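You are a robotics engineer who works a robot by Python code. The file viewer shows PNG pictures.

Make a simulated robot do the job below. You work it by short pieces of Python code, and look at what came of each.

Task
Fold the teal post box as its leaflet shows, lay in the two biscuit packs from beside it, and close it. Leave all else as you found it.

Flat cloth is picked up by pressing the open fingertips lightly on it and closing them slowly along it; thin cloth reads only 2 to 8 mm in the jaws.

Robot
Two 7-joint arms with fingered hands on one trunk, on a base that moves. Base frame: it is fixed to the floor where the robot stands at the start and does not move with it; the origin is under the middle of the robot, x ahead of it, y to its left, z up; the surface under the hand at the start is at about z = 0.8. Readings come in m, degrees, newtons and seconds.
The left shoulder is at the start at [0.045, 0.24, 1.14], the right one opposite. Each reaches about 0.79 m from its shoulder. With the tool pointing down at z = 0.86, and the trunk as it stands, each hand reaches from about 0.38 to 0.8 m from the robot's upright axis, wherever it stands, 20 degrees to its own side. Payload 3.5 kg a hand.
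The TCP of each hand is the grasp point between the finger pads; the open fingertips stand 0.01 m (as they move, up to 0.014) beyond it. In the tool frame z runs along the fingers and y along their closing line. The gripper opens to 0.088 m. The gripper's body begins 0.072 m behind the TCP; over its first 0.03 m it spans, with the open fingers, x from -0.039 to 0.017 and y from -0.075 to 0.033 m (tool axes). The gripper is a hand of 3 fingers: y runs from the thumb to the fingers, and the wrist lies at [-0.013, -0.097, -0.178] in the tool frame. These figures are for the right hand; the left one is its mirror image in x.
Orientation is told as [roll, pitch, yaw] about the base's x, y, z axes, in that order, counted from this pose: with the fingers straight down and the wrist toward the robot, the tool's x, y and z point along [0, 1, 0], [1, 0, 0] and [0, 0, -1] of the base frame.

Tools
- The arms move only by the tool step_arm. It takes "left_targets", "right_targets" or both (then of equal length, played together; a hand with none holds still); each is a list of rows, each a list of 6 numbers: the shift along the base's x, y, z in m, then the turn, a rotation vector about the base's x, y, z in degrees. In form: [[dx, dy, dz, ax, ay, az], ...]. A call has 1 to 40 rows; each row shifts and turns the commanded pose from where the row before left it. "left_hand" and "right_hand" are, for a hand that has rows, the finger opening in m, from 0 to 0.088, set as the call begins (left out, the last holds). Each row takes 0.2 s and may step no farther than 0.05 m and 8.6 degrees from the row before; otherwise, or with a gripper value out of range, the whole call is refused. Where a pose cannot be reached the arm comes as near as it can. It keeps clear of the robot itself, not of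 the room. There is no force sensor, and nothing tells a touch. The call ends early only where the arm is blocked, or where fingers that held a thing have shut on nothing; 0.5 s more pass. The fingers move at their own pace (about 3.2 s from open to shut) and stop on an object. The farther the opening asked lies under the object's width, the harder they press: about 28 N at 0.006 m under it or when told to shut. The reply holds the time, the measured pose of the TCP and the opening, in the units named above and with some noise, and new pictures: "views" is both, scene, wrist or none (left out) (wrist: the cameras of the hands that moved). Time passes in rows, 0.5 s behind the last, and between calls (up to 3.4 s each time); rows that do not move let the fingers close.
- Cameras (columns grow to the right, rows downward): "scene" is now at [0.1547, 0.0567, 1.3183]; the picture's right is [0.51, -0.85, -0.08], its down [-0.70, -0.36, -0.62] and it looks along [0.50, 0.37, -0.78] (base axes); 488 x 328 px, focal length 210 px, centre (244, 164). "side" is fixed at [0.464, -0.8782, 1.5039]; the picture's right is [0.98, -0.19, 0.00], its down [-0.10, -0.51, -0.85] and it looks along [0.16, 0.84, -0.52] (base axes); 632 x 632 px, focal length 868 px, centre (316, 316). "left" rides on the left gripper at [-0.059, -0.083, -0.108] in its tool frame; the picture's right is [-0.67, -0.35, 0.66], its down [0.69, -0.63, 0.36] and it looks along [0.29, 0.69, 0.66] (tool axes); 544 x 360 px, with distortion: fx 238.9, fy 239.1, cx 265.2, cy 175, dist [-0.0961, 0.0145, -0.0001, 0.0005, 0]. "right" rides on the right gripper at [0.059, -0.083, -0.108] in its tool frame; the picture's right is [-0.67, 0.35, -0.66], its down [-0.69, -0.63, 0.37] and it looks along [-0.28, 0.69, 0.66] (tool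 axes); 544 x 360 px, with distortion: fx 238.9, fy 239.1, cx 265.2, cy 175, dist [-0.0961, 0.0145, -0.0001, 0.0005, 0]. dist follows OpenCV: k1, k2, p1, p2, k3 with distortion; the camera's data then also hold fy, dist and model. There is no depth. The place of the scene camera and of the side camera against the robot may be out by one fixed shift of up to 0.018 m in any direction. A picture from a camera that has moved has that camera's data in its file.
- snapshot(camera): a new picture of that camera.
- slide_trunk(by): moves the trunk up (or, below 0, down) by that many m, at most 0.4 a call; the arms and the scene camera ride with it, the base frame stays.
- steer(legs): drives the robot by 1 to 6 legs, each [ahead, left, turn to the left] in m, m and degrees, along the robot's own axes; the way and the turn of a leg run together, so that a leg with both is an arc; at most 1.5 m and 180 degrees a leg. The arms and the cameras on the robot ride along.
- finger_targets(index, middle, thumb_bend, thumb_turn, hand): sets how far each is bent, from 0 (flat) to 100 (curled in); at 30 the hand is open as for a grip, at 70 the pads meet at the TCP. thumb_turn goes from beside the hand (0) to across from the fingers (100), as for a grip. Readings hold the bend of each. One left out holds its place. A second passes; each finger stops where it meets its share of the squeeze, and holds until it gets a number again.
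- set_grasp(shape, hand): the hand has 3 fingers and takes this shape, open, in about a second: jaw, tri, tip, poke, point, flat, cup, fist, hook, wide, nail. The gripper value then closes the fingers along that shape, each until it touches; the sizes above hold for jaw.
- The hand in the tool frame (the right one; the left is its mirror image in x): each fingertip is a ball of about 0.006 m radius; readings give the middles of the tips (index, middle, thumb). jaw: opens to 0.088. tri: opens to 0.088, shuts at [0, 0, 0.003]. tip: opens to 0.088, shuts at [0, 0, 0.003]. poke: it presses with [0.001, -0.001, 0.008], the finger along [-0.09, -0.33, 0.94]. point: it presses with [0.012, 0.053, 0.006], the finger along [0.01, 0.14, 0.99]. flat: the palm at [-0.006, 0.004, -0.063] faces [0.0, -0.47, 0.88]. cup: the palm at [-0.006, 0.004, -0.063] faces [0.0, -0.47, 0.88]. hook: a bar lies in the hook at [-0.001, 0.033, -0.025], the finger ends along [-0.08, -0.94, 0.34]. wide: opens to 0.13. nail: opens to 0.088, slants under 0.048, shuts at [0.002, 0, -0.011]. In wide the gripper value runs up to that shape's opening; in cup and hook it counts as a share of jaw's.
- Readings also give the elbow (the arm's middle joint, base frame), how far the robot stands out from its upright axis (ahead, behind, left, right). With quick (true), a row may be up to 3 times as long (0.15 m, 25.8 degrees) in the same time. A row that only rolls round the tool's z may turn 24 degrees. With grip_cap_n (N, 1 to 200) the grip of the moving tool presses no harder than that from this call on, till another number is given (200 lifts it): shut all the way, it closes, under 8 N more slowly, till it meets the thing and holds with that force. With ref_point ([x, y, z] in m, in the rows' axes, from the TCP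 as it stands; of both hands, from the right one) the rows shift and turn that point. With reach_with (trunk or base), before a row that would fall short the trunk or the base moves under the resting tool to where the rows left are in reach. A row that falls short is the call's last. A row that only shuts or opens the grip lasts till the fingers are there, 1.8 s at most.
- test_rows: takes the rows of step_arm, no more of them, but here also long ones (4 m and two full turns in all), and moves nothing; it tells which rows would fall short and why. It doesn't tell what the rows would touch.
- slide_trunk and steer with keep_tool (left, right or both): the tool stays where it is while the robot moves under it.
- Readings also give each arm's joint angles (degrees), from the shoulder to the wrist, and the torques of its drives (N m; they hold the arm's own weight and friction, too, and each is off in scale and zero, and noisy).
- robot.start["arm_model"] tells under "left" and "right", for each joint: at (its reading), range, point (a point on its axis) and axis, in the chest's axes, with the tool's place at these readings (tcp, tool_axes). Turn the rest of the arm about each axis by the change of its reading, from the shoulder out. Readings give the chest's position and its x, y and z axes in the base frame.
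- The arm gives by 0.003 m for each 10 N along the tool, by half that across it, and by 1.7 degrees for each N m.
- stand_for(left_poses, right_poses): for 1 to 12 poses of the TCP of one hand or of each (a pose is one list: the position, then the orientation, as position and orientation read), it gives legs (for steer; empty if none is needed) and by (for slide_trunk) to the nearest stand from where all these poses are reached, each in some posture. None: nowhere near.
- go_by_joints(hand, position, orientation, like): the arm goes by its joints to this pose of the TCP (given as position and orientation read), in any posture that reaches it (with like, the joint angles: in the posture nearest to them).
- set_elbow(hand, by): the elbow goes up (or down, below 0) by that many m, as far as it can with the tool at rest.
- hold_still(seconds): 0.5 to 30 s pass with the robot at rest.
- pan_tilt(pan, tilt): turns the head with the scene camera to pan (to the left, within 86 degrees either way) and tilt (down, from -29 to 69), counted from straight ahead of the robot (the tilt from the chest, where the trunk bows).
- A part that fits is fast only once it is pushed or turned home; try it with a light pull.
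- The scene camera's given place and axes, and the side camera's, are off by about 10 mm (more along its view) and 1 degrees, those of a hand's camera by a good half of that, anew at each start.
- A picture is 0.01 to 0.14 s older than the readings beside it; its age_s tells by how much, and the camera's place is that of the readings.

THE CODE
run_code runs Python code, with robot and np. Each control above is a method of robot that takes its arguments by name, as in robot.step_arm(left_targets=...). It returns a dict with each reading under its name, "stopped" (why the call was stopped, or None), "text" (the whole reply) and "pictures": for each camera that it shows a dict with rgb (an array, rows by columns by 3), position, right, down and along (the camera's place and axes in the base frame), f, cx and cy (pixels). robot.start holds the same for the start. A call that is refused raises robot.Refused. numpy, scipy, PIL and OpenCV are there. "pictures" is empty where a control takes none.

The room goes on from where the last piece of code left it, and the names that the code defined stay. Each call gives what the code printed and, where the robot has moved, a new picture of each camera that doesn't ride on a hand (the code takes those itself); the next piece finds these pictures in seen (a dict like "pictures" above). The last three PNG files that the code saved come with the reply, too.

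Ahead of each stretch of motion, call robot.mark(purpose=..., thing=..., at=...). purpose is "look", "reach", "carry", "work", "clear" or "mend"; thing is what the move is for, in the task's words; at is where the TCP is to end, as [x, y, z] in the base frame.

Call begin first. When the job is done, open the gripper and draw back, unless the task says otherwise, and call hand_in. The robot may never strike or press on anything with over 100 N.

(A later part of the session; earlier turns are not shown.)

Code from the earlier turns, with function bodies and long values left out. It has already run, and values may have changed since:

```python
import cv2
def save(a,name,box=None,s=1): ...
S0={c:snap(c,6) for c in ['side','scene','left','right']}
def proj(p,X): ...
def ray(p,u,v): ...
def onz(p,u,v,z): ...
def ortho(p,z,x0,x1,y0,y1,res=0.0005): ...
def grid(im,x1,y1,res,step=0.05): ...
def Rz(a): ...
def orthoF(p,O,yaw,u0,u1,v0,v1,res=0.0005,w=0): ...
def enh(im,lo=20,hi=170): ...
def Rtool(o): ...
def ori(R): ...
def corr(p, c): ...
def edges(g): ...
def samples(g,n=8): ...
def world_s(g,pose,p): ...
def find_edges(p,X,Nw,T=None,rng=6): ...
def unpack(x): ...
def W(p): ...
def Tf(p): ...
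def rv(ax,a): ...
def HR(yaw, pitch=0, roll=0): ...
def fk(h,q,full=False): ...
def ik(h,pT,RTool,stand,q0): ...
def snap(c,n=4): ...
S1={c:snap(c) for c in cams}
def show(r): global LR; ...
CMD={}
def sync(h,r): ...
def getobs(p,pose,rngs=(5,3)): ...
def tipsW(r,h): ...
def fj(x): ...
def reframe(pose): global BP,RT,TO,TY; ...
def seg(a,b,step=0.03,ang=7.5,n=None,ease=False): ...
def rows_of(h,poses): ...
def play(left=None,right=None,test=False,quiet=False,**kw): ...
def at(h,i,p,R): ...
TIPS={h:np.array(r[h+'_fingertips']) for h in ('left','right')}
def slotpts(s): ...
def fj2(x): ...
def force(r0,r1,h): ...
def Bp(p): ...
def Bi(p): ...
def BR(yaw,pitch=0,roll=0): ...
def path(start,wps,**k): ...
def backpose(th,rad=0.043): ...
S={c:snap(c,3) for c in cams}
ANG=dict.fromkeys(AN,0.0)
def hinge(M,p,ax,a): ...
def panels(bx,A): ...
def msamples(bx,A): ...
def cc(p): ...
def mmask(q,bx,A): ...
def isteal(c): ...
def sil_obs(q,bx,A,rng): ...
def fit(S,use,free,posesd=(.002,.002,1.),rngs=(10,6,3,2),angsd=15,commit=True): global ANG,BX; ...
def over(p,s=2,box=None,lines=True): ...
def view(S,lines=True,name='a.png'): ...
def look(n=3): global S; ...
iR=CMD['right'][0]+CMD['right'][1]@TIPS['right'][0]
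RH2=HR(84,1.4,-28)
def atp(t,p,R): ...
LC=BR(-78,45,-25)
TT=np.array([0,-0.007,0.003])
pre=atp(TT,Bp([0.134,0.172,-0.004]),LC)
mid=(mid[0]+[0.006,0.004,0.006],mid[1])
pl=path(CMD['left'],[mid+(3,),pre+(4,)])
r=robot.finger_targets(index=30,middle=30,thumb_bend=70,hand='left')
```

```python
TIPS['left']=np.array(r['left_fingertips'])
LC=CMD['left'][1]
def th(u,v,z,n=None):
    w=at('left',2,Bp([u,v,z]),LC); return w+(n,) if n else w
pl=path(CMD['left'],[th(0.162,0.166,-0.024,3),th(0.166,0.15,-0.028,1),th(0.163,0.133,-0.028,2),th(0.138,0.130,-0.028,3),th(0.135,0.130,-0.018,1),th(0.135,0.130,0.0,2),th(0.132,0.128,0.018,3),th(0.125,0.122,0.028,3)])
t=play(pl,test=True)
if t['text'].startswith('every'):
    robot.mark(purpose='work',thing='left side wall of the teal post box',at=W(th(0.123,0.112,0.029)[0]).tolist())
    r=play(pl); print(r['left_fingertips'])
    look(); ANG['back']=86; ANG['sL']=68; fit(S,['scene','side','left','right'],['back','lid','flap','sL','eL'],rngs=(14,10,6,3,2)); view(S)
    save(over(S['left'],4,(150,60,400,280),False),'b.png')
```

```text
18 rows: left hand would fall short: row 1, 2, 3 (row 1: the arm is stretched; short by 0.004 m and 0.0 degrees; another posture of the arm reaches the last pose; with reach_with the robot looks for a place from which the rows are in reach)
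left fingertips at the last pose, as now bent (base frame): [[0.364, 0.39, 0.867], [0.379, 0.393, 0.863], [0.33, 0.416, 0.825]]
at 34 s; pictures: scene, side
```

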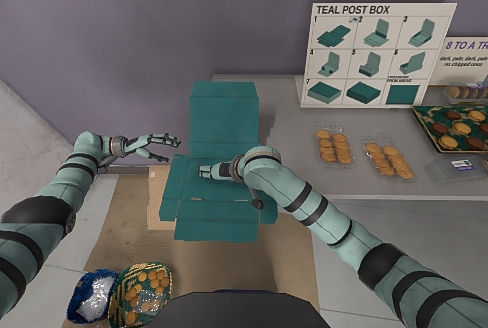

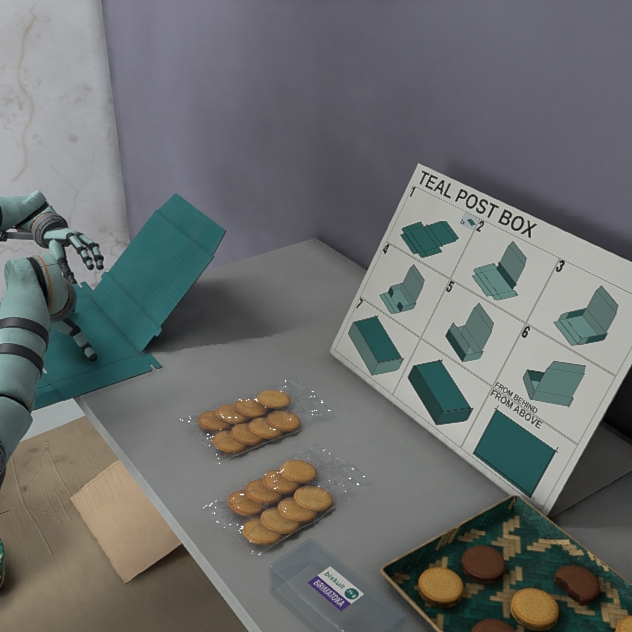

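```python
def th(u,v,z,yaw=-76,n=None):
    w=at('left',2,Bp([u,v,z]),BR(yaw,45,-25)); return w+(n,) if n else w
pl=path(CMD['left'],[th(0.152,0.160,-0.024,-62,3),th(0.156,0.145,-0.028,-62,1),th(0.154,0.128,-0.028,-62,2),th(0.135,0.126,-0.028,-64,3),th(0.133,0.127,-0.018,-66,1),th(0.132,0.128,0.0,-70,2),th(0.130,0.127,0.018,-74,3),th(0.124,0.122,0.028,-76,3)])
for p,R in pl: print(Bi(p+R@TIPS['left'][0]).round(3),Bi(p+R@TIPS['left'][2]).round(3))
t=play(pl,test=True)
if t['text'].startswith('every'):
    robot.mark(purpose='work',thing='left side wall of the teal post box',at=W(th(0.123,0.112,0.029)[0]).tolist())
    r=play(pl); print(r['left_fingertips'])
    look(); ANG['back']=86; ANG['sL']=68; fit(S,['scene','side','left','right'],['back','lid','flap','sL','eL'],rngs=(14,10,6,3,2)); view(S)
    save(over(S['left'],4,(150,60,400,280),False),'b.png')
```

```text
[0.164 0.133 0.029] [ 0.139  0.169 -0.012]
[0.173 0.131 0.022] [ 0.145  0.164 -0.018]
[0.183 0.13  0.016] [ 0.152  0.16  -0.024]
[0.187 0.115 0.012] [ 0.156  0.145 -0.028]
[0.186 0.106 0.012] [ 0.155  0.136 -0.028]
[0.185 0.098 0.012] [ 0.154  0.128 -0.028]
[0.178 0.097 0.012] [ 0.148  0.127 -0.028]
[0.171 0.096 0.012] [ 0.141  0.127 -0.028]
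[0.165 0.095 0.012] [ 0.135  0.126 -0.028]
[0.162 0.095 0.022] [ 0.133  0.127 -0.018]
[0.16  0.094 0.031] [ 0.132  0.128 -0.009]
[0.158 0.094 0.04 ] [0.132 0.128 0.   ]
[0.157 0.093 0.046] [0.131 0.128 0.006]
[0.155 0.092 0.052] [0.131 0.127 0.012]
[0.154 0.091 0.058] [0.13  0.127 0.018]
[0.151 0.089 0.062] [0.128 0.125 0.021]
[0.149 0.087 0.065] [0.126 0.124 0.025]
[0.147 0.085 0.068] [0.124 0.122 0.028]
18 rows: every row is in reach
left fingertips at the last pose, as now bent (base frame): [[0.365, 0.391, 0.867], [0.379, 0.394, 0.863], [0.33, 0.415, 0.825]]
t 37.6 stopped None
left [-0.057   0.21    0.0382] [-33.4 -40.  -54.2]  err(mm) [-1.   0.5  2.4] rot [-0.1 -0.1 -0.2] w 0.0263 bend [36.0, 30.0, 73.0, 100.0]
   q [36.7, 25.8, 0.8, 59.0, 138.3, -100.7, -34.3] tq [12.79, 5.09, 1.7, 4.53, 1.0, 0.11, 0.1]
   tips [[-0.0467, 0.1788, 0.0652], [-0.0266, 0.1782, 0.0639], [-0.0572, 0.2108, 0.0392]]
right [-0.106   0.081  -0.0016] [-28.   -1.3  84.7]  err(mm) [-0.5 -0.1  4.2] rot [0.1 0.  0. ] w 0.1292 bend [13.0, 15.0, 0.0, 100.0]
   q [36.6, 12.3, -39.7, 99.3, 48.0, -74.9, -17.5] tq [6.07, -0.39, 2.03, 0.88, 0.23, -0.24, 0.04]
   tips [[-0.109, 0.1517, 0.0081], [-0.0967, 0.1509, 0.0149], [-0.1189, 0.0103, 0.0085]]
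[[-0.0085, 0.0414, 0.005], [0.0097, 0.0499, 0.0037], [-0.0004, 0.0001, -0.0012]]
n {'scene': 122, 'side': 80, 'left': 74, 'right': 18} rms 0.48 BX [-0.1867  0.0923  0.     -1.047 ] {'back': '90.4+-0.4', 'lid': '0.2+-0.4', 'flap': '0.2+-0.4', 'sL': '75.1+-0.5', 'eL': '-0.0+-0.8'}
at 38 s; pictures: scene, side, a.png, b.png
```

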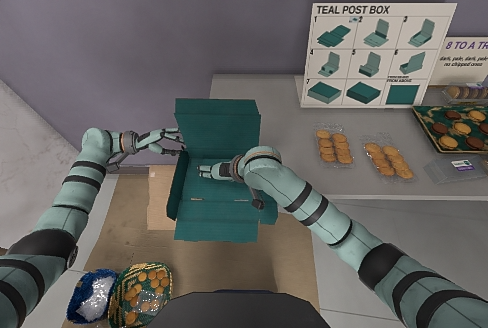

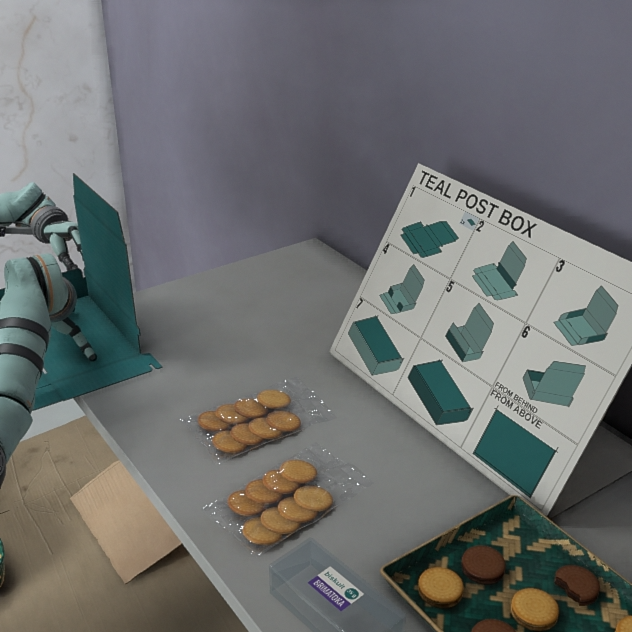

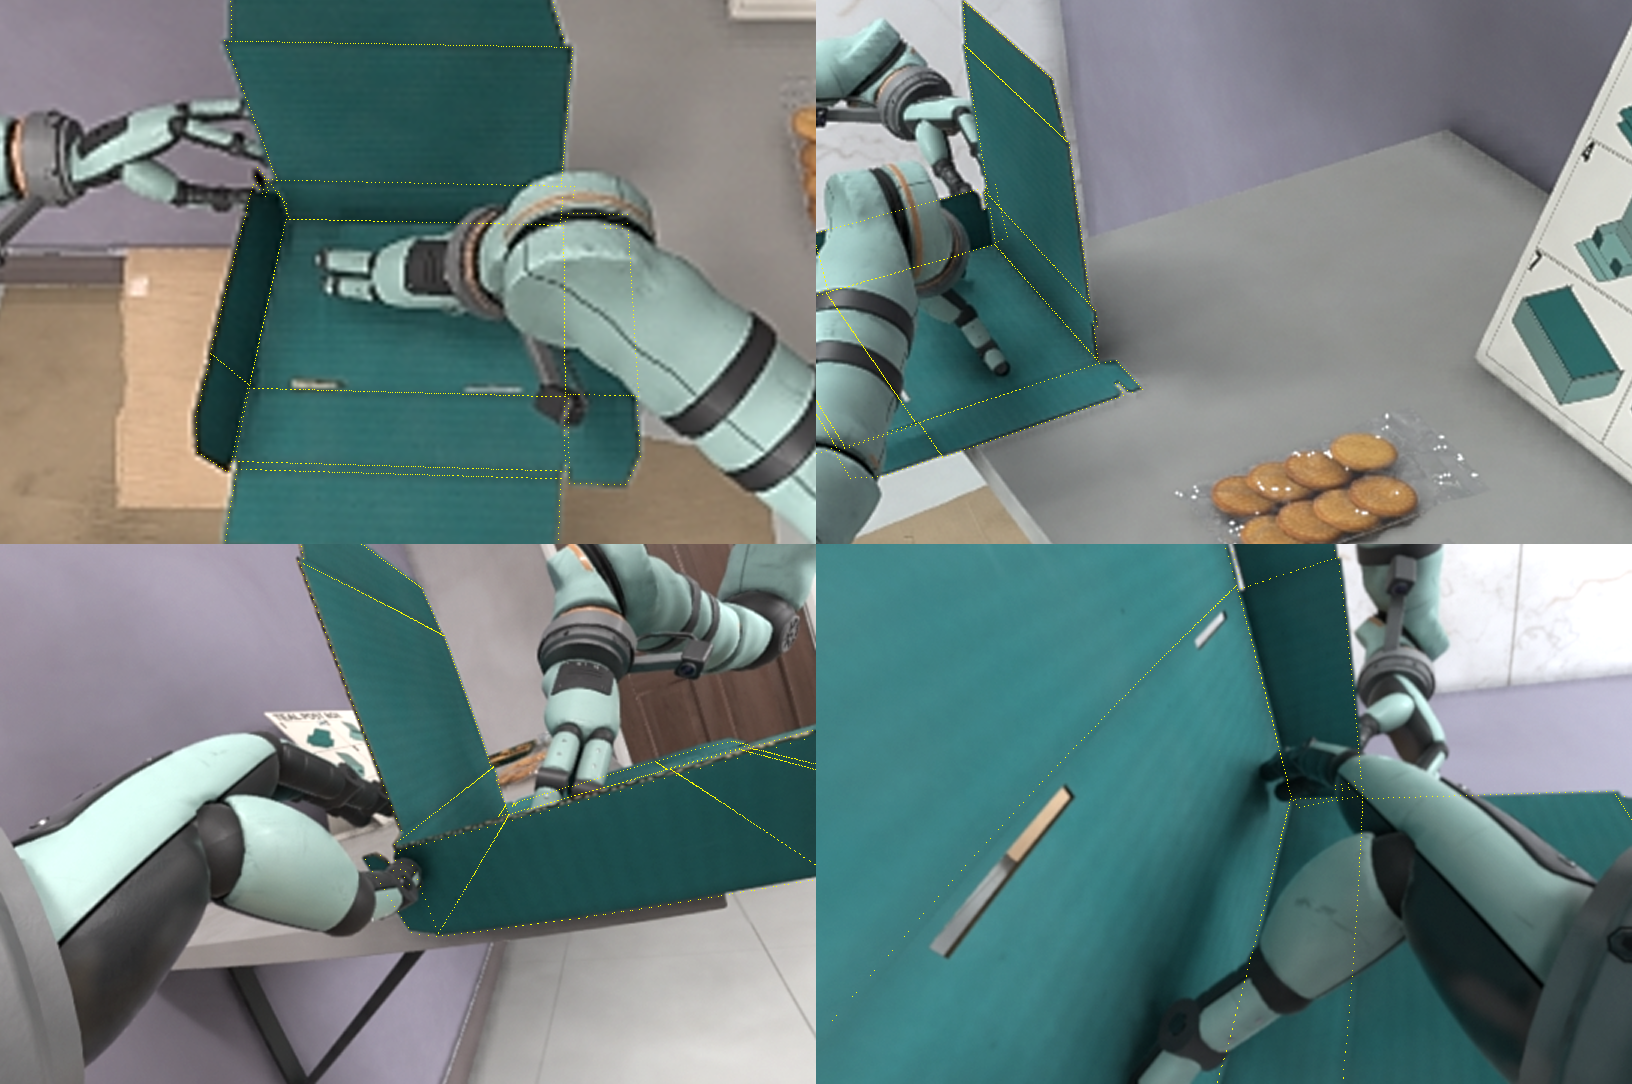

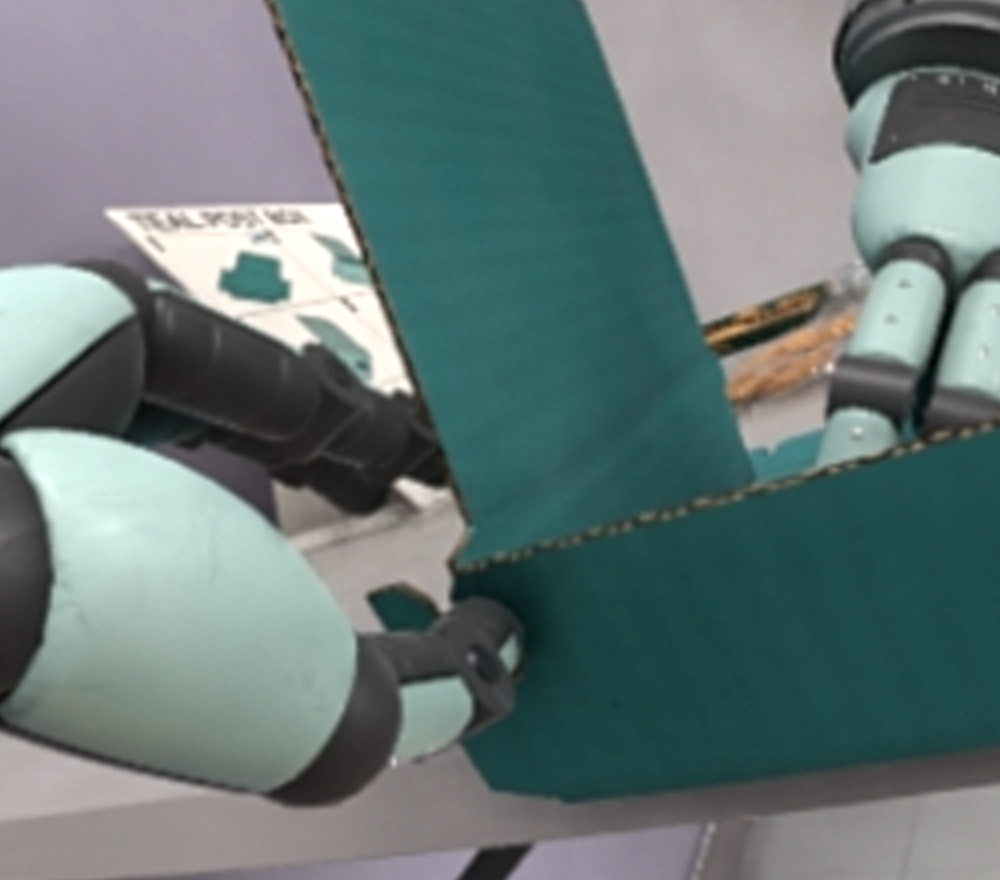

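```python
save(over(S['left'],10,(225,170,305,250),True),'a.png')
save(over(S['scene'],12,(160,125,215,175),False),'b.png')
save(over(S['side'],10,(50,250,120,310),False),'c.png')
print(Bi(Tf(tipsW(r,'left'))).round(4),Bi(Tf(tipsW(r,'right'))).round(4))
```

```text
[[0.1384 0.089  0.0652]
 [0.1585 0.0888 0.0639]
 [0.1273 0.1208 0.0392]] [[ 0.0766  0.0608  0.0081]
 [ 0.0888  0.0602  0.0149]
 [ 0.0693 -0.0808  0.0085]]
at 38 s; pictures: a.png, b.png, c.png
```

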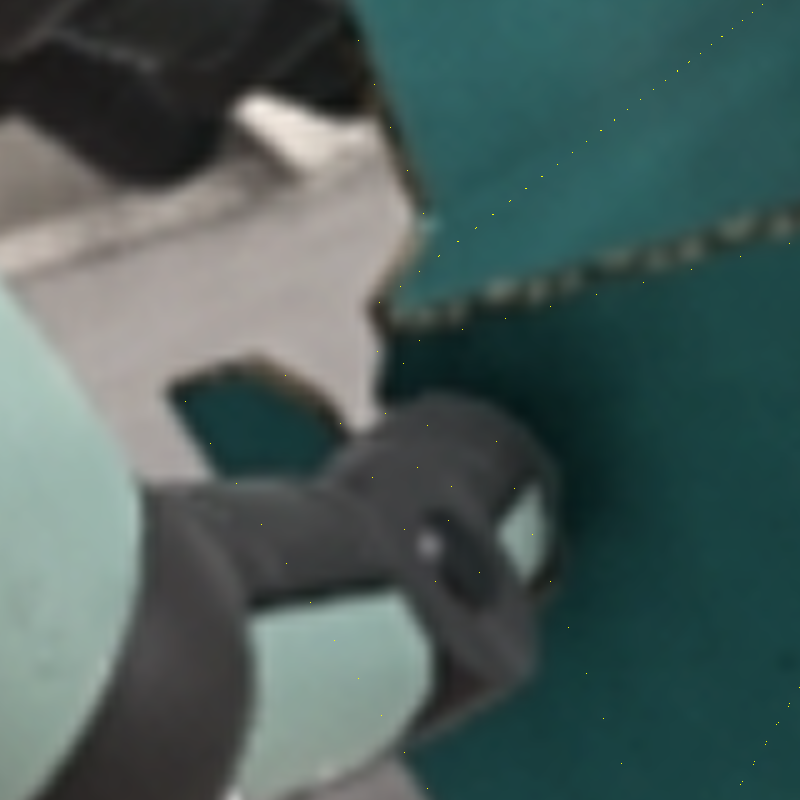

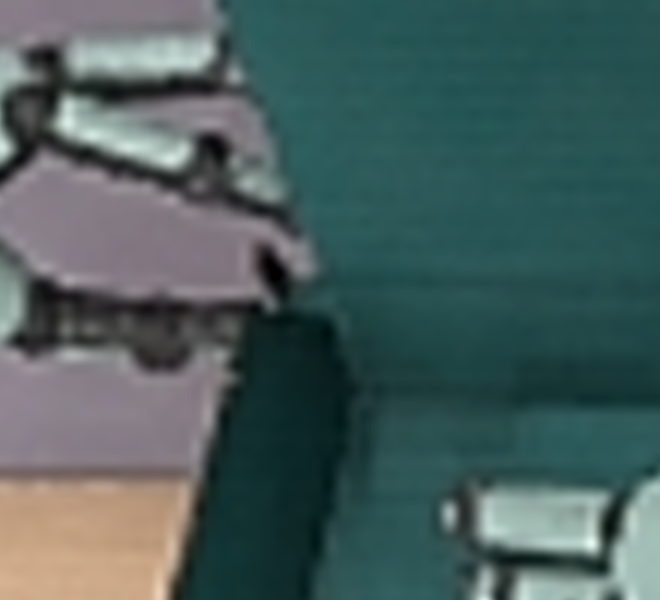

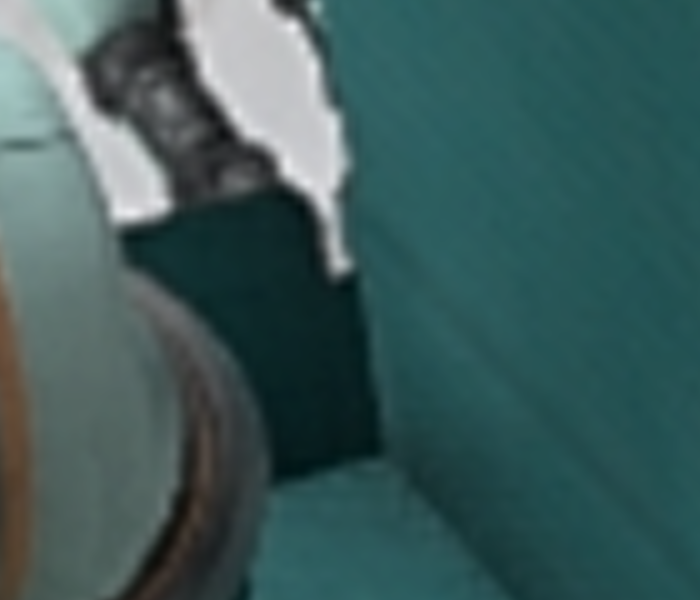

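```python
r=play(path(CMD['left'],[th(0.1243,0.111,0.029,-76,4)])); print(r['left_fingertips']); print(Bi(Tf(tipsW(r,'left'))).round(4))
look(); ANG['sL']=88; fit(S,['scene','side','left','right'],['back','lid','flap','sL','eL']); view(S)
save(over(S['left'],8,(205,140,325,250),False),'b.png')
```

```text
t 38.8 stopped None
left [-0.0557  0.1998  0.0398] [-33.5 -40.  -54.1]  err(mm) [0.1 2.4 3. ] rot [-0.2 -0.  -0.1] w 0.0259 bend [36.0, 30.0, 73.0, 100.0]
   q [36.6, 25.0, 0.4, 60.3, 136.9, -99.2, -33.9] tq [12.88, 3.41, 1.33, 4.33, 0.78, 0.2, 0.05]
   tips [[-0.0453, 0.1686, 0.0668], [-0.0252, 0.1679, 0.0654], [-0.0565, 0.1992, 0.0416]]
right [-0.1058  0.0809 -0.002 ] [-27.9  -1.3  84.7]  err(mm) [-0.2 -0.2  3.8] rot [0.1 0.1 0. ] w 0.1297 bend [13.0, 15.0, 0.0, 100.0]
   q [36.6, 12.4, -39.7, 99.2, 48.0, -74.6, -17.7] tq [6.16, -0.52, 1.69, 1.99, 0.4, -0.12, 0.01]
   tips [[-0.1094, 0.1515, 0.0096], [-0.0964, 0.1508, 0.0145], [-0.1192, 0.0097, 0.0085]]
[[-0.0085, 0.0414, 0.005], [0.0097, 0.0499, 0.0037], [-0.0016, 0.0011, -0.0006]]
[[0.14   0.0788 0.0668]
 [0.1601 0.0786 0.0654]
 [0.1282 0.1093 0.0416]]
n {'scene': 128, 'side': 81, 'left': 85, 'right': 16} rms 0.54 BX [-0.1875  0.0914  0.     -1.3684] {'back': '89.9+-0.3', 'lid': '2.3+-0.4', 'flap': '-0.0+-0.4', 'sL': '91.4+-0.4', 'eL': '0.3+-0.6'}
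at 39 s; pictures: scene, side, a.png, b.png
```

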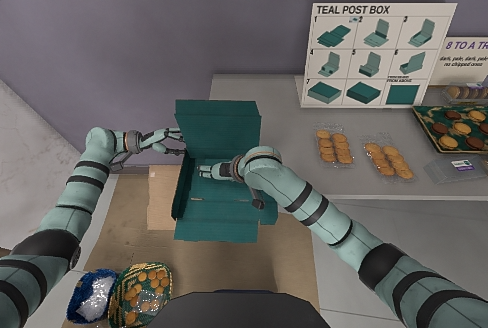

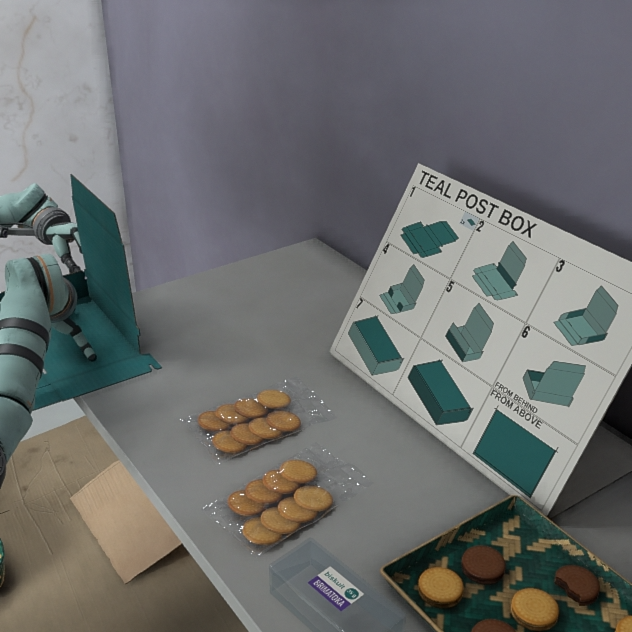

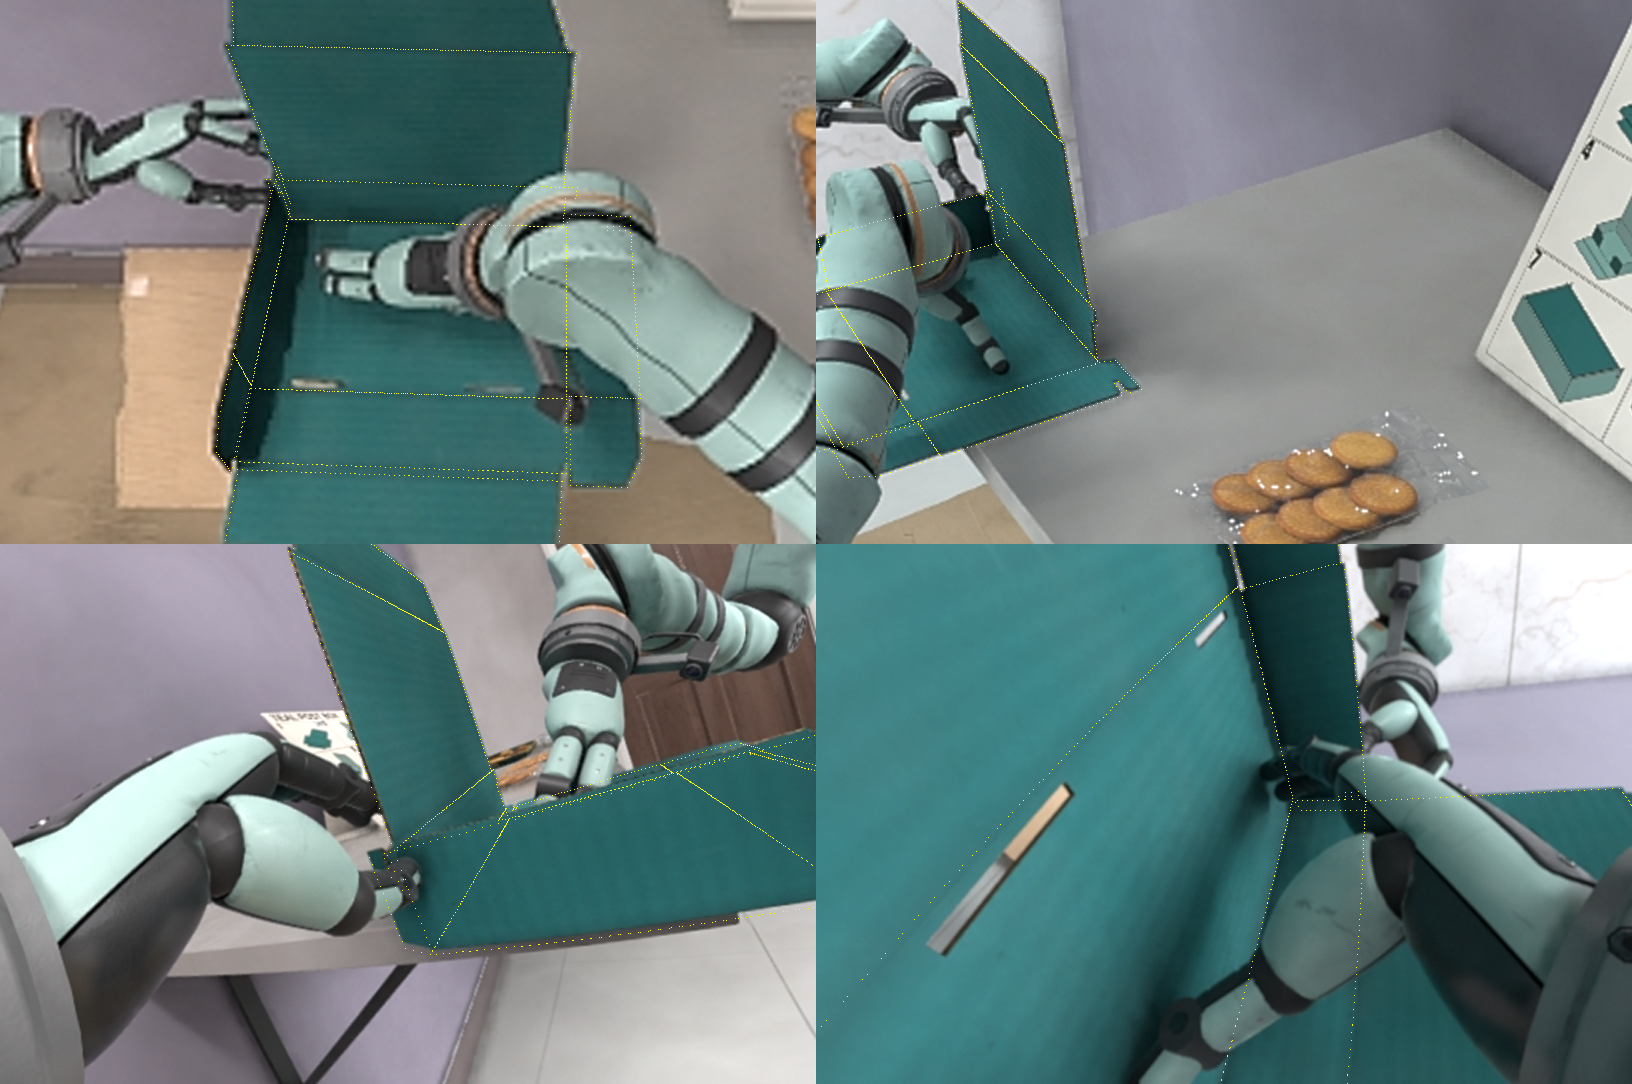

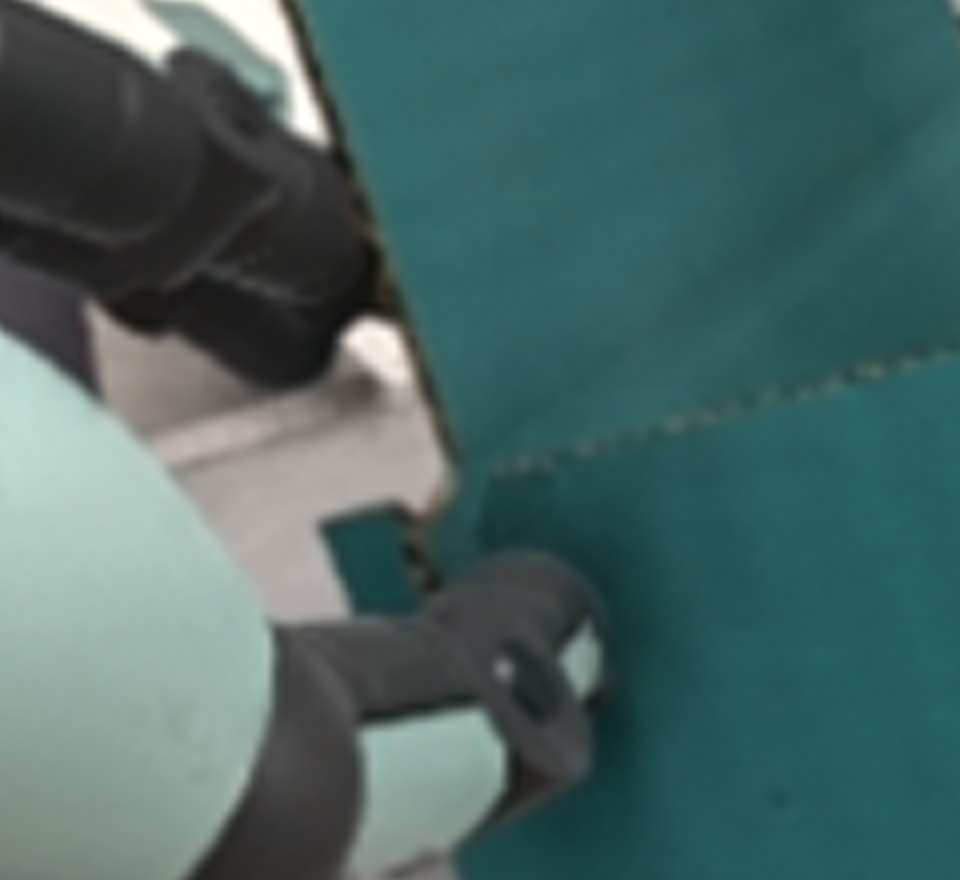

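```python
TIPS['left']=np.array(r['left_fingertips'])
tp=CMD['left'][0]+CMD['left'][1]@TIPS['left'][2]
R2=BR(-68,45,-34)
a=at('left',2,tp+[0,0.0005,0],R2); b=at('left',2,tp+[0,0.0075,0],R2)
robot.mark(purpose='clear',thing='left side wall of the teal post box',at=W(b[0]).tolist())
r=play(path(CMD['left'],[a+(3,),b+(3,)])); print(r['left_fingertips']); print(Bi(Tf(tipsW(r,'left'))).round(4))
look(); fit(S,['scene','side','left','right'],['back','lid','flap','sL','eL']); view(S)
save(over(S['left'],8,(205,140,325,250),False),'b.png')
```

```text
t 40.5 stopped None
left [-0.0554  0.207   0.0364] [-43.6 -35.6 -40.1]  err(mm) [ 0.7  2.2 -0.3] rot [0.2 0.2 0. ] w 0.0259 bend [36.0, 30.0, 74.0, 100.0]
   q [32.3, 25.1, 1.2, 65.3, 133.5, -90.6, -27.0] tq [13.78, 3.92, 1.64, 5.53, 1.55, 0.33, 0.16]
   tips [[-0.035, 0.1804, 0.0601], [-0.0173, 0.1808, 0.0579], [-0.0563, 0.207, 0.0369]]
right [-0.1058  0.0805 -0.0015] [-28.   -1.2  84.6]  err(mm) [-0.3 -0.6  4.3] rot [-0.   0.  -0.1] w 0.1279 bend [13.0, 15.0, 0.0, 100.0]
   q [36.6, 12.4, -39.7, 99.3, 48.0, -74.9, -17.5] tq [5.55, -0.65, 1.31, 2.19, 0.78, 0.05, 0.04]
   tips [[-0.1079, 0.1517, 0.0076], [-0.0964, 0.1504, 0.0148], [-0.1198, 0.0101, 0.0093]]
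[[-0.0054, 0.0404, 0.0049], [0.0097, 0.0499, 0.0037], [-0.001, -0.0003, -0.0001]]
[[0.1503 0.0926 0.0601]
 [0.168  0.0935 0.0579]
 [0.1284 0.1187 0.0369]]
n {'scene': 124, 'side': 76, 'left': 94, 'right': 13} rms 0.51 BX [-0.1866  0.0921  0.     -1.8061] {'back': '81.7+-0.4', 'lid': '2.5+-0.5', 'flap': '0.1+-0.5', 'sL': '80.3+-0.4', 'eL': '0.3+-0.7'}
at 41 s; pictures: scene, side, a.png, b.png
```

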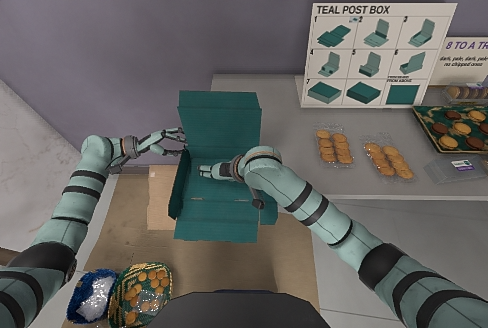

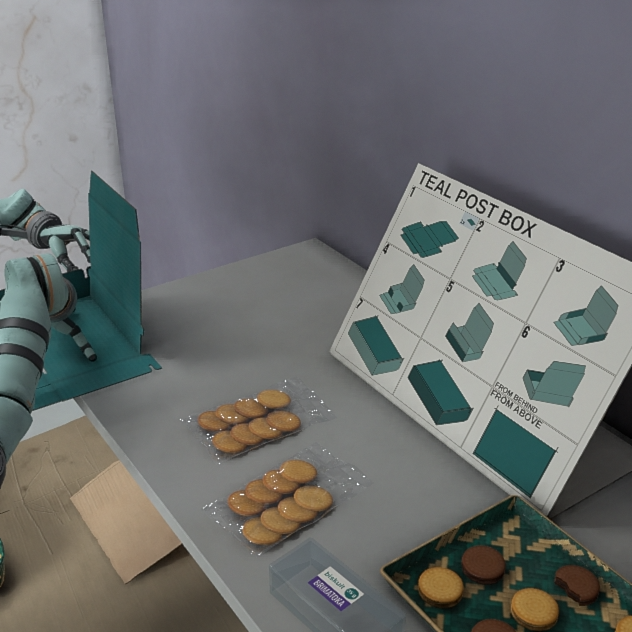

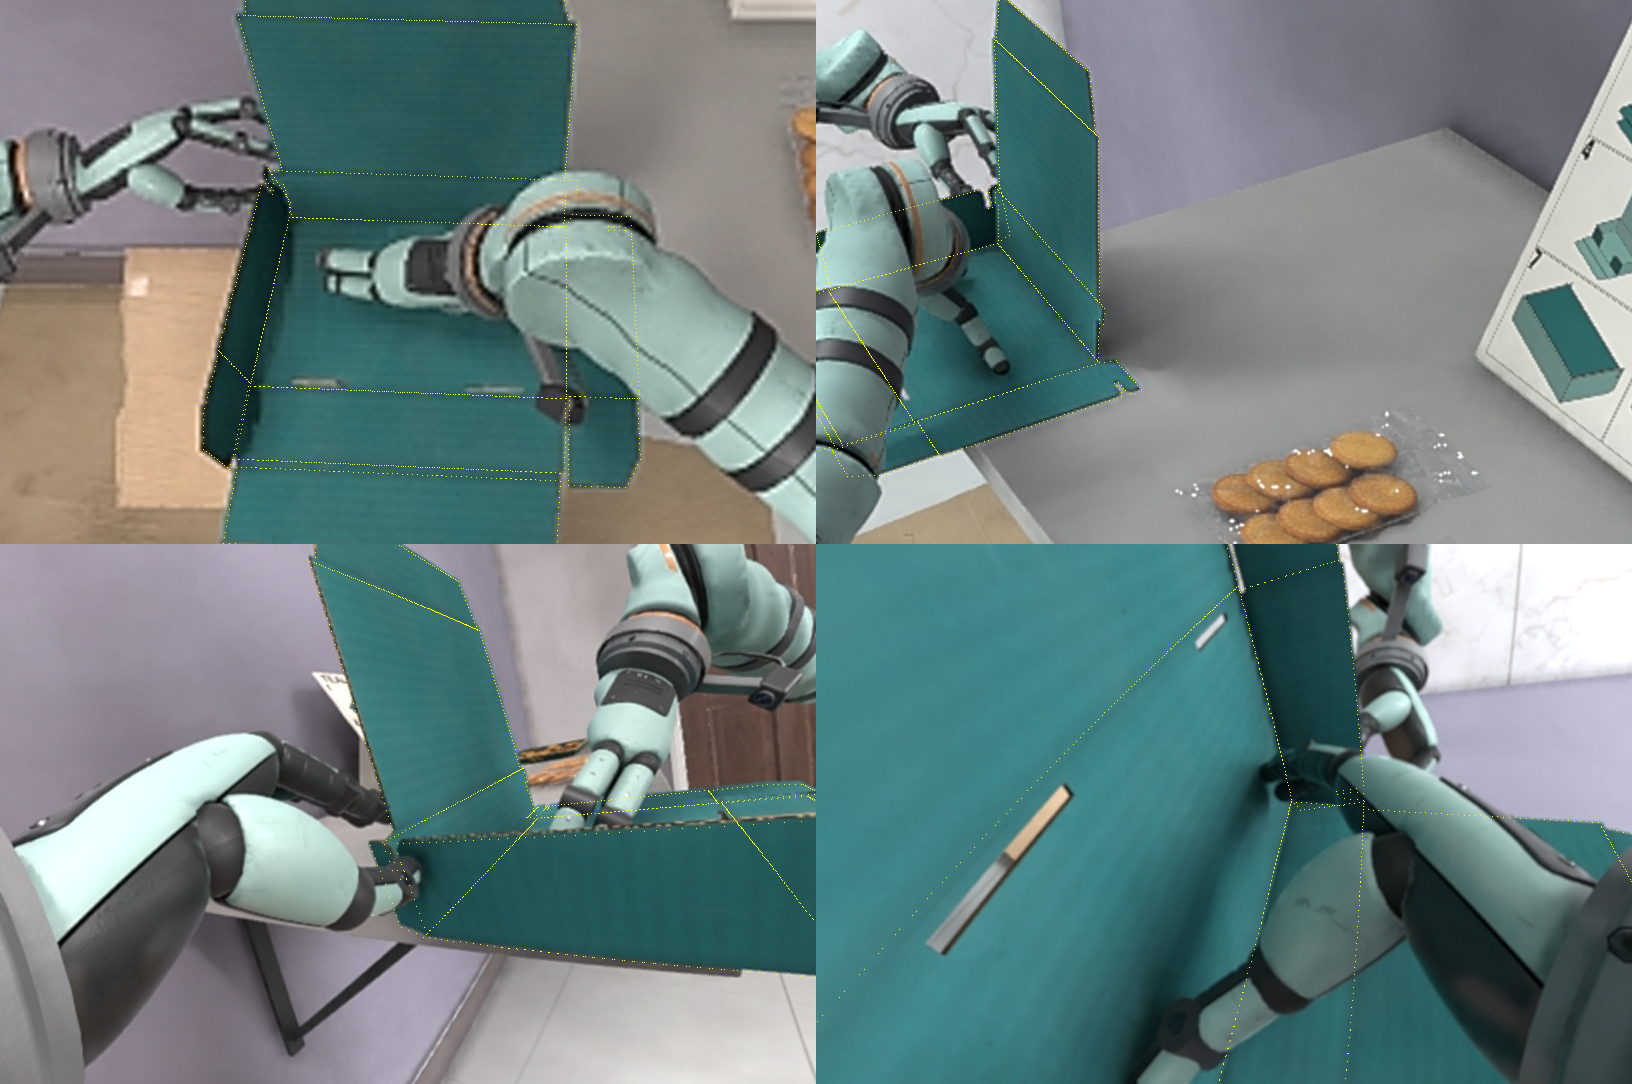

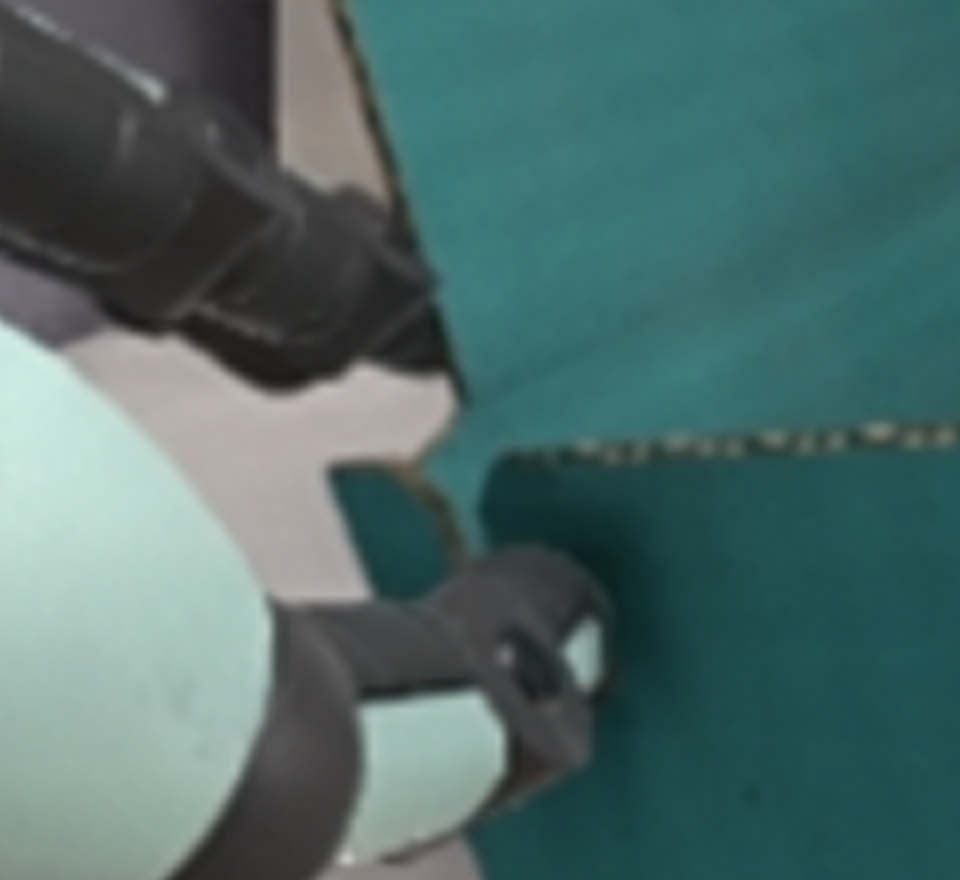

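```python
robot.mark(purpose='work',thing='creases of the teal post box',at=W(CMD['left'][0]).tolist())
r=robot.hold_still(seconds=15); print(r['left_fingertips'])
look(); fit(S,['scene','side','left','right'],['back','lid','flap','sL','eL'])
r=robot.finger_targets(thumb_bend=25,hand='left'); show(r); print(r['left_fingertips']); print(Bi(Tf(tipsW(r,'left'))).round(4))
look(); ANG['sL']=65; fit(S,['scene','side','left','right'],['back','lid','flap','sL','eL'],rngs=(20,14,10,6,3,2)); view(S)
```

```text
[[-0.0025, 0.0389, 0.0053], [0.0097, 0.0499, 0.0037], [0.0015, -0.0104, 0.0028]]
n {'scene': 123, 'side': 77, 'left': 84, 'right': 17} rms 0.49 BX [-0.1866  0.0916  0.     -1.9238] {'back': '82.5+-0.4', 'lid': '1.3+-0.5', 'flap': '0.2+-0.5', 'sL': '69.9+-0.4', 'eL': '0.2+-0.8'}
t 56.9 stopped None
left [-0.0553  0.2052  0.0377] [-43.6 -35.7 -40.1]  err(mm) [0.8 0.3 1. ] rot [0.2 0.1 0. ] w 0.0853 bend [33.0, 30.0, 25.0, 97.0]
   q [32.3, 25.0, 1.2, 65.4, 133.5, -90.5, -27.0] tq [11.25, 5.92, 2.47, 4.19, 0.57, 0.13, 0.03]
   tips [[-0.0274, 0.1798, 0.0622], [-0.0171, 0.1786, 0.0584], [-0.0892, 0.2342, 0.0054]]
right [-0.1059  0.0807 -0.0018] [-28.   -1.1  84.5]  err(mm) [-0.4 -0.3  4. ] rot [-0.1  0.  -0.2] w 0.1295 bend [13.0, 15.0, 0.0, 100.0]
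   q [36.6, 12.2, -39.7, 99.1, 47.8, -75.0, -17.4] tq [6.41, -0.47, 1.6, 2.48, 0.61, 0.0, 0.0]
   tips [[-0.1088, 0.1514, 0.0082], [-0.0964, 0.1507, 0.0144], [-0.1201, 0.0104, 0.0091]]
[[0.0004, 0.0449, 0.0025], [0.0102, 0.0497, 0.0045], [0.0004, -0.0551, -0.0001]]
[[0.1561 0.0935 0.0622]
 [0.1664 0.0926 0.0584]
 [0.0925 0.1458 0.0054]]
n {'scene': 122, 'side': 77, 'left': 91, 'right': 20} rms 0.48 BX [-0.1869  0.0915  0.     -1.8668] {'back': '85.6+-0.4', 'lid': '1.9+-0.5', 'flap': '0.3+-0.5', 'sL': '45.4+-0.3', 'eL': '0.9+-1.2'}
at 57 s; pictures: scene, side, a.png
```

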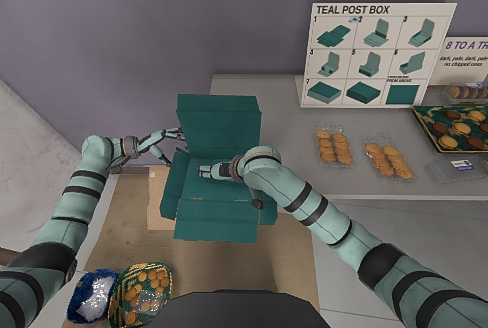

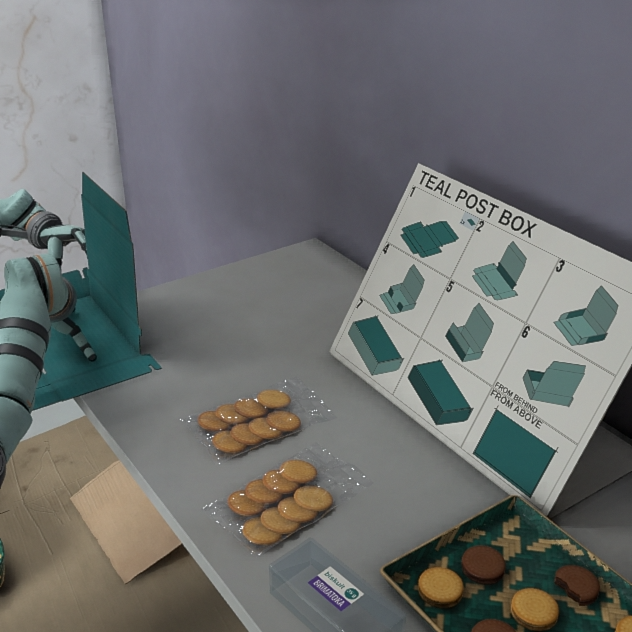

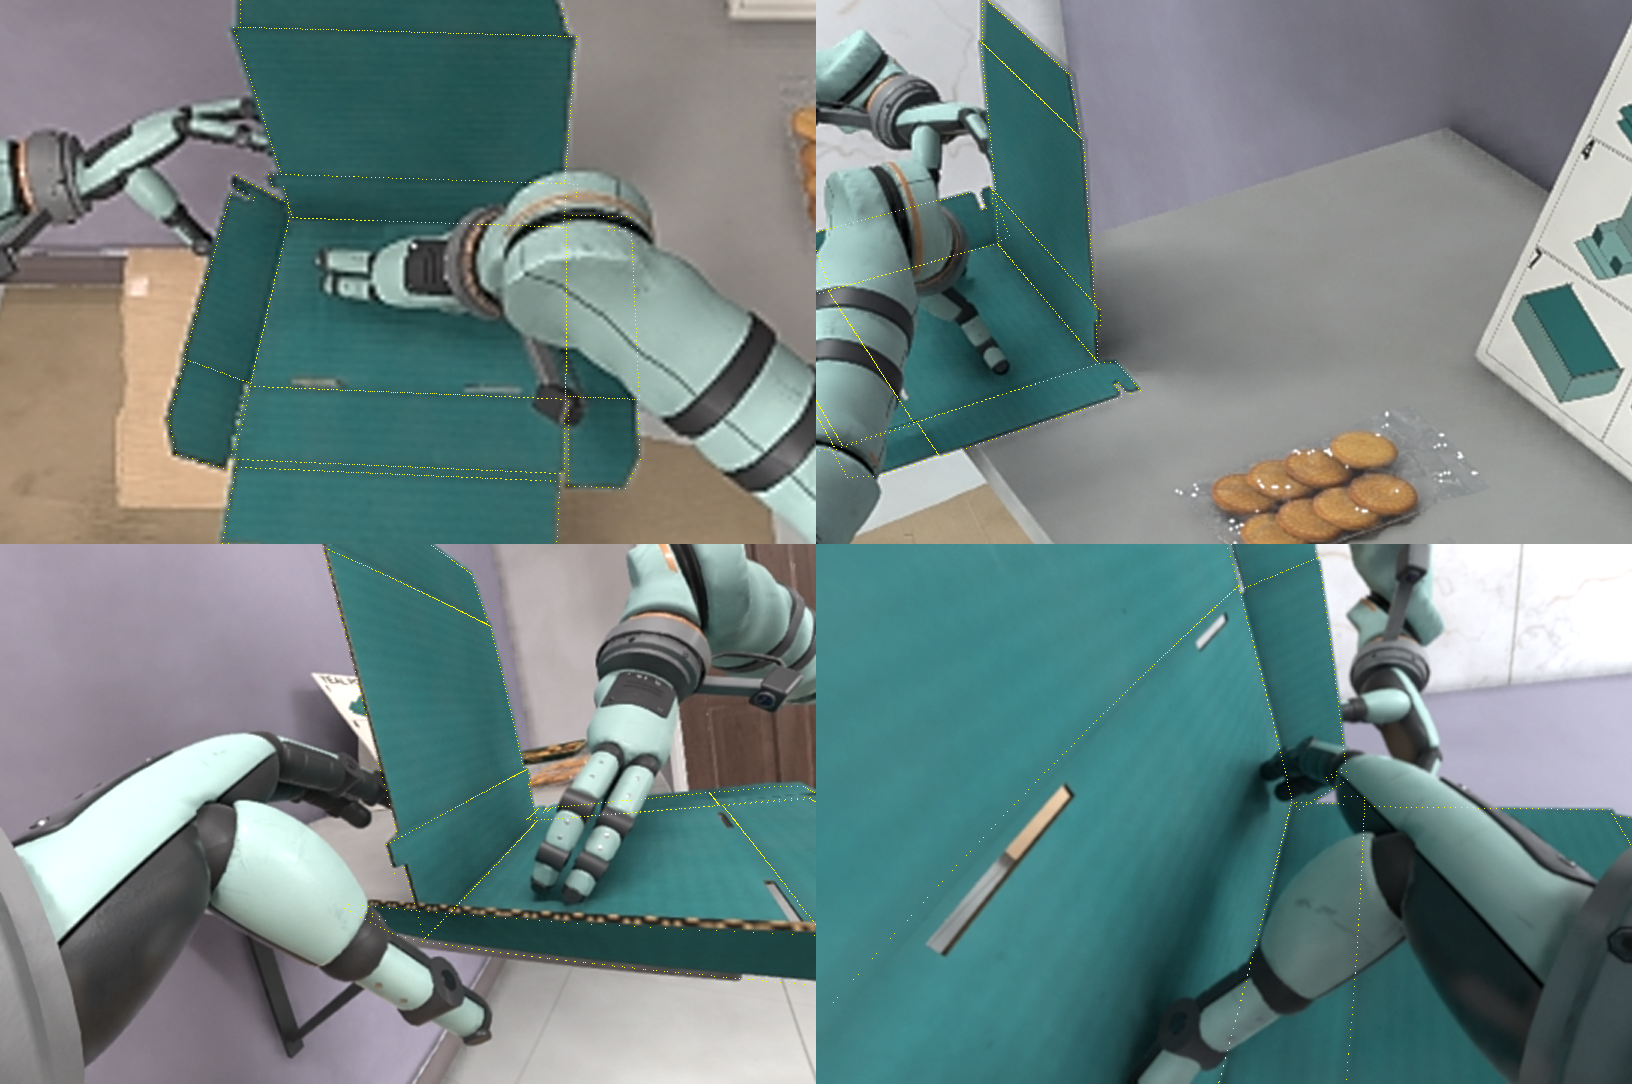

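```python
look(10)
save(over(S['left'],12,(235,175,305,255),False),'a.png')
def orthoP(p,P0,e1,e2,w,h,res=0.0001):
    a=np.arange(0,w,res); b=np.arange(0,h,res); Bb,Aa=np.meshgrid(b,a,indexing='ij')
    X=W(np.array(P0)+Aa[...,None]*np.array(e1)+Bb[...,None]*np.array(e2)); uv=proj(cc(p),X).astype(np.float32)-0.5
    return enh(cv2.remap(p['rgb'],uv[...,0],uv[...,1],cv2.INTER_CUBIC),0,200)
ims=[orthoP(p,[0.195,0.16,0.001],[0,-1,0],[-1,0,0],0.07,0.07) for p in (S0['left'],S1['side'])]
ims2=[orthoP(p,[0.195,-0.09,0.001],[0,-1,0],[-1,0,0],0.07,0.07) for p in (S0['right'],S1['side'])]
save(np.vstack([np.hstack(ims),np.hstack(ims2)]),'b.png')
print(r['text'])
```

```text
time: 56.9
left_position: [0.338, 0.4093, 0.836]
left_orientation: [-43.6, -35.7, -16.8]
left_width: 0.0853
left_shape: fingers
left_bend: [33.0, 30.0, 25.0, 97.0]
left_fingertips: [[0.0004, 0.0449, 0.0025], [0.0102, 0.0497, 0.0045], [0.0004, -0.0551, -0.0001]]
left_joint angles: [32.3, 25.0, 1.2, 65.4, 133.5, -90.5, -27.0]
left_joint torques: [11.25, 5.92, 2.47, 4.19, 0.57, 0.13, 0.03]
left_elbow: [-0.021, 0.4475, 0.9003]
right_position: [0.3408, 0.275, 0.7965]
right_orientation: [-28.0, -1.1, 107.8]
right_width: 0.1295
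right_shape: wide
right_bend: [13.0, 15.0, 0.0, 100.0]
right_fingertips: [[0.0045, 0.0702, -0.0121], [-0.0094, 0.0708, -0.0118], [0.0007, -0.0712, -0.0142]]
right_joint angles: [36.6, 12.2, -39.7, 99.1, 47.8, -75.0, -17.4]
right_joint torques: [6.41, -0.47, 1.6, 2.48, 0.61, 0.0, 0.0]
right_elbow: [0.2346, -0.1125, 0.881]
trunk travel left (down, up): [-0.218, 0.237]
robot x, y, heading: [-0.0792, 0.0415, 23.6]
stands out: [0.588, 0.248, 0.422, 0.328]
chest position: [-0.0645, 0.0462, 1.1442]
chest axes: [[0.9062, 0.3952, -0.1501], [-0.3998, 0.9166, -0.0005], [0.1374, 0.0604, 0.9887]]
head pan, tilt: [0.0, 47.9]
at 57 s; pictures: a.png, b.png
```

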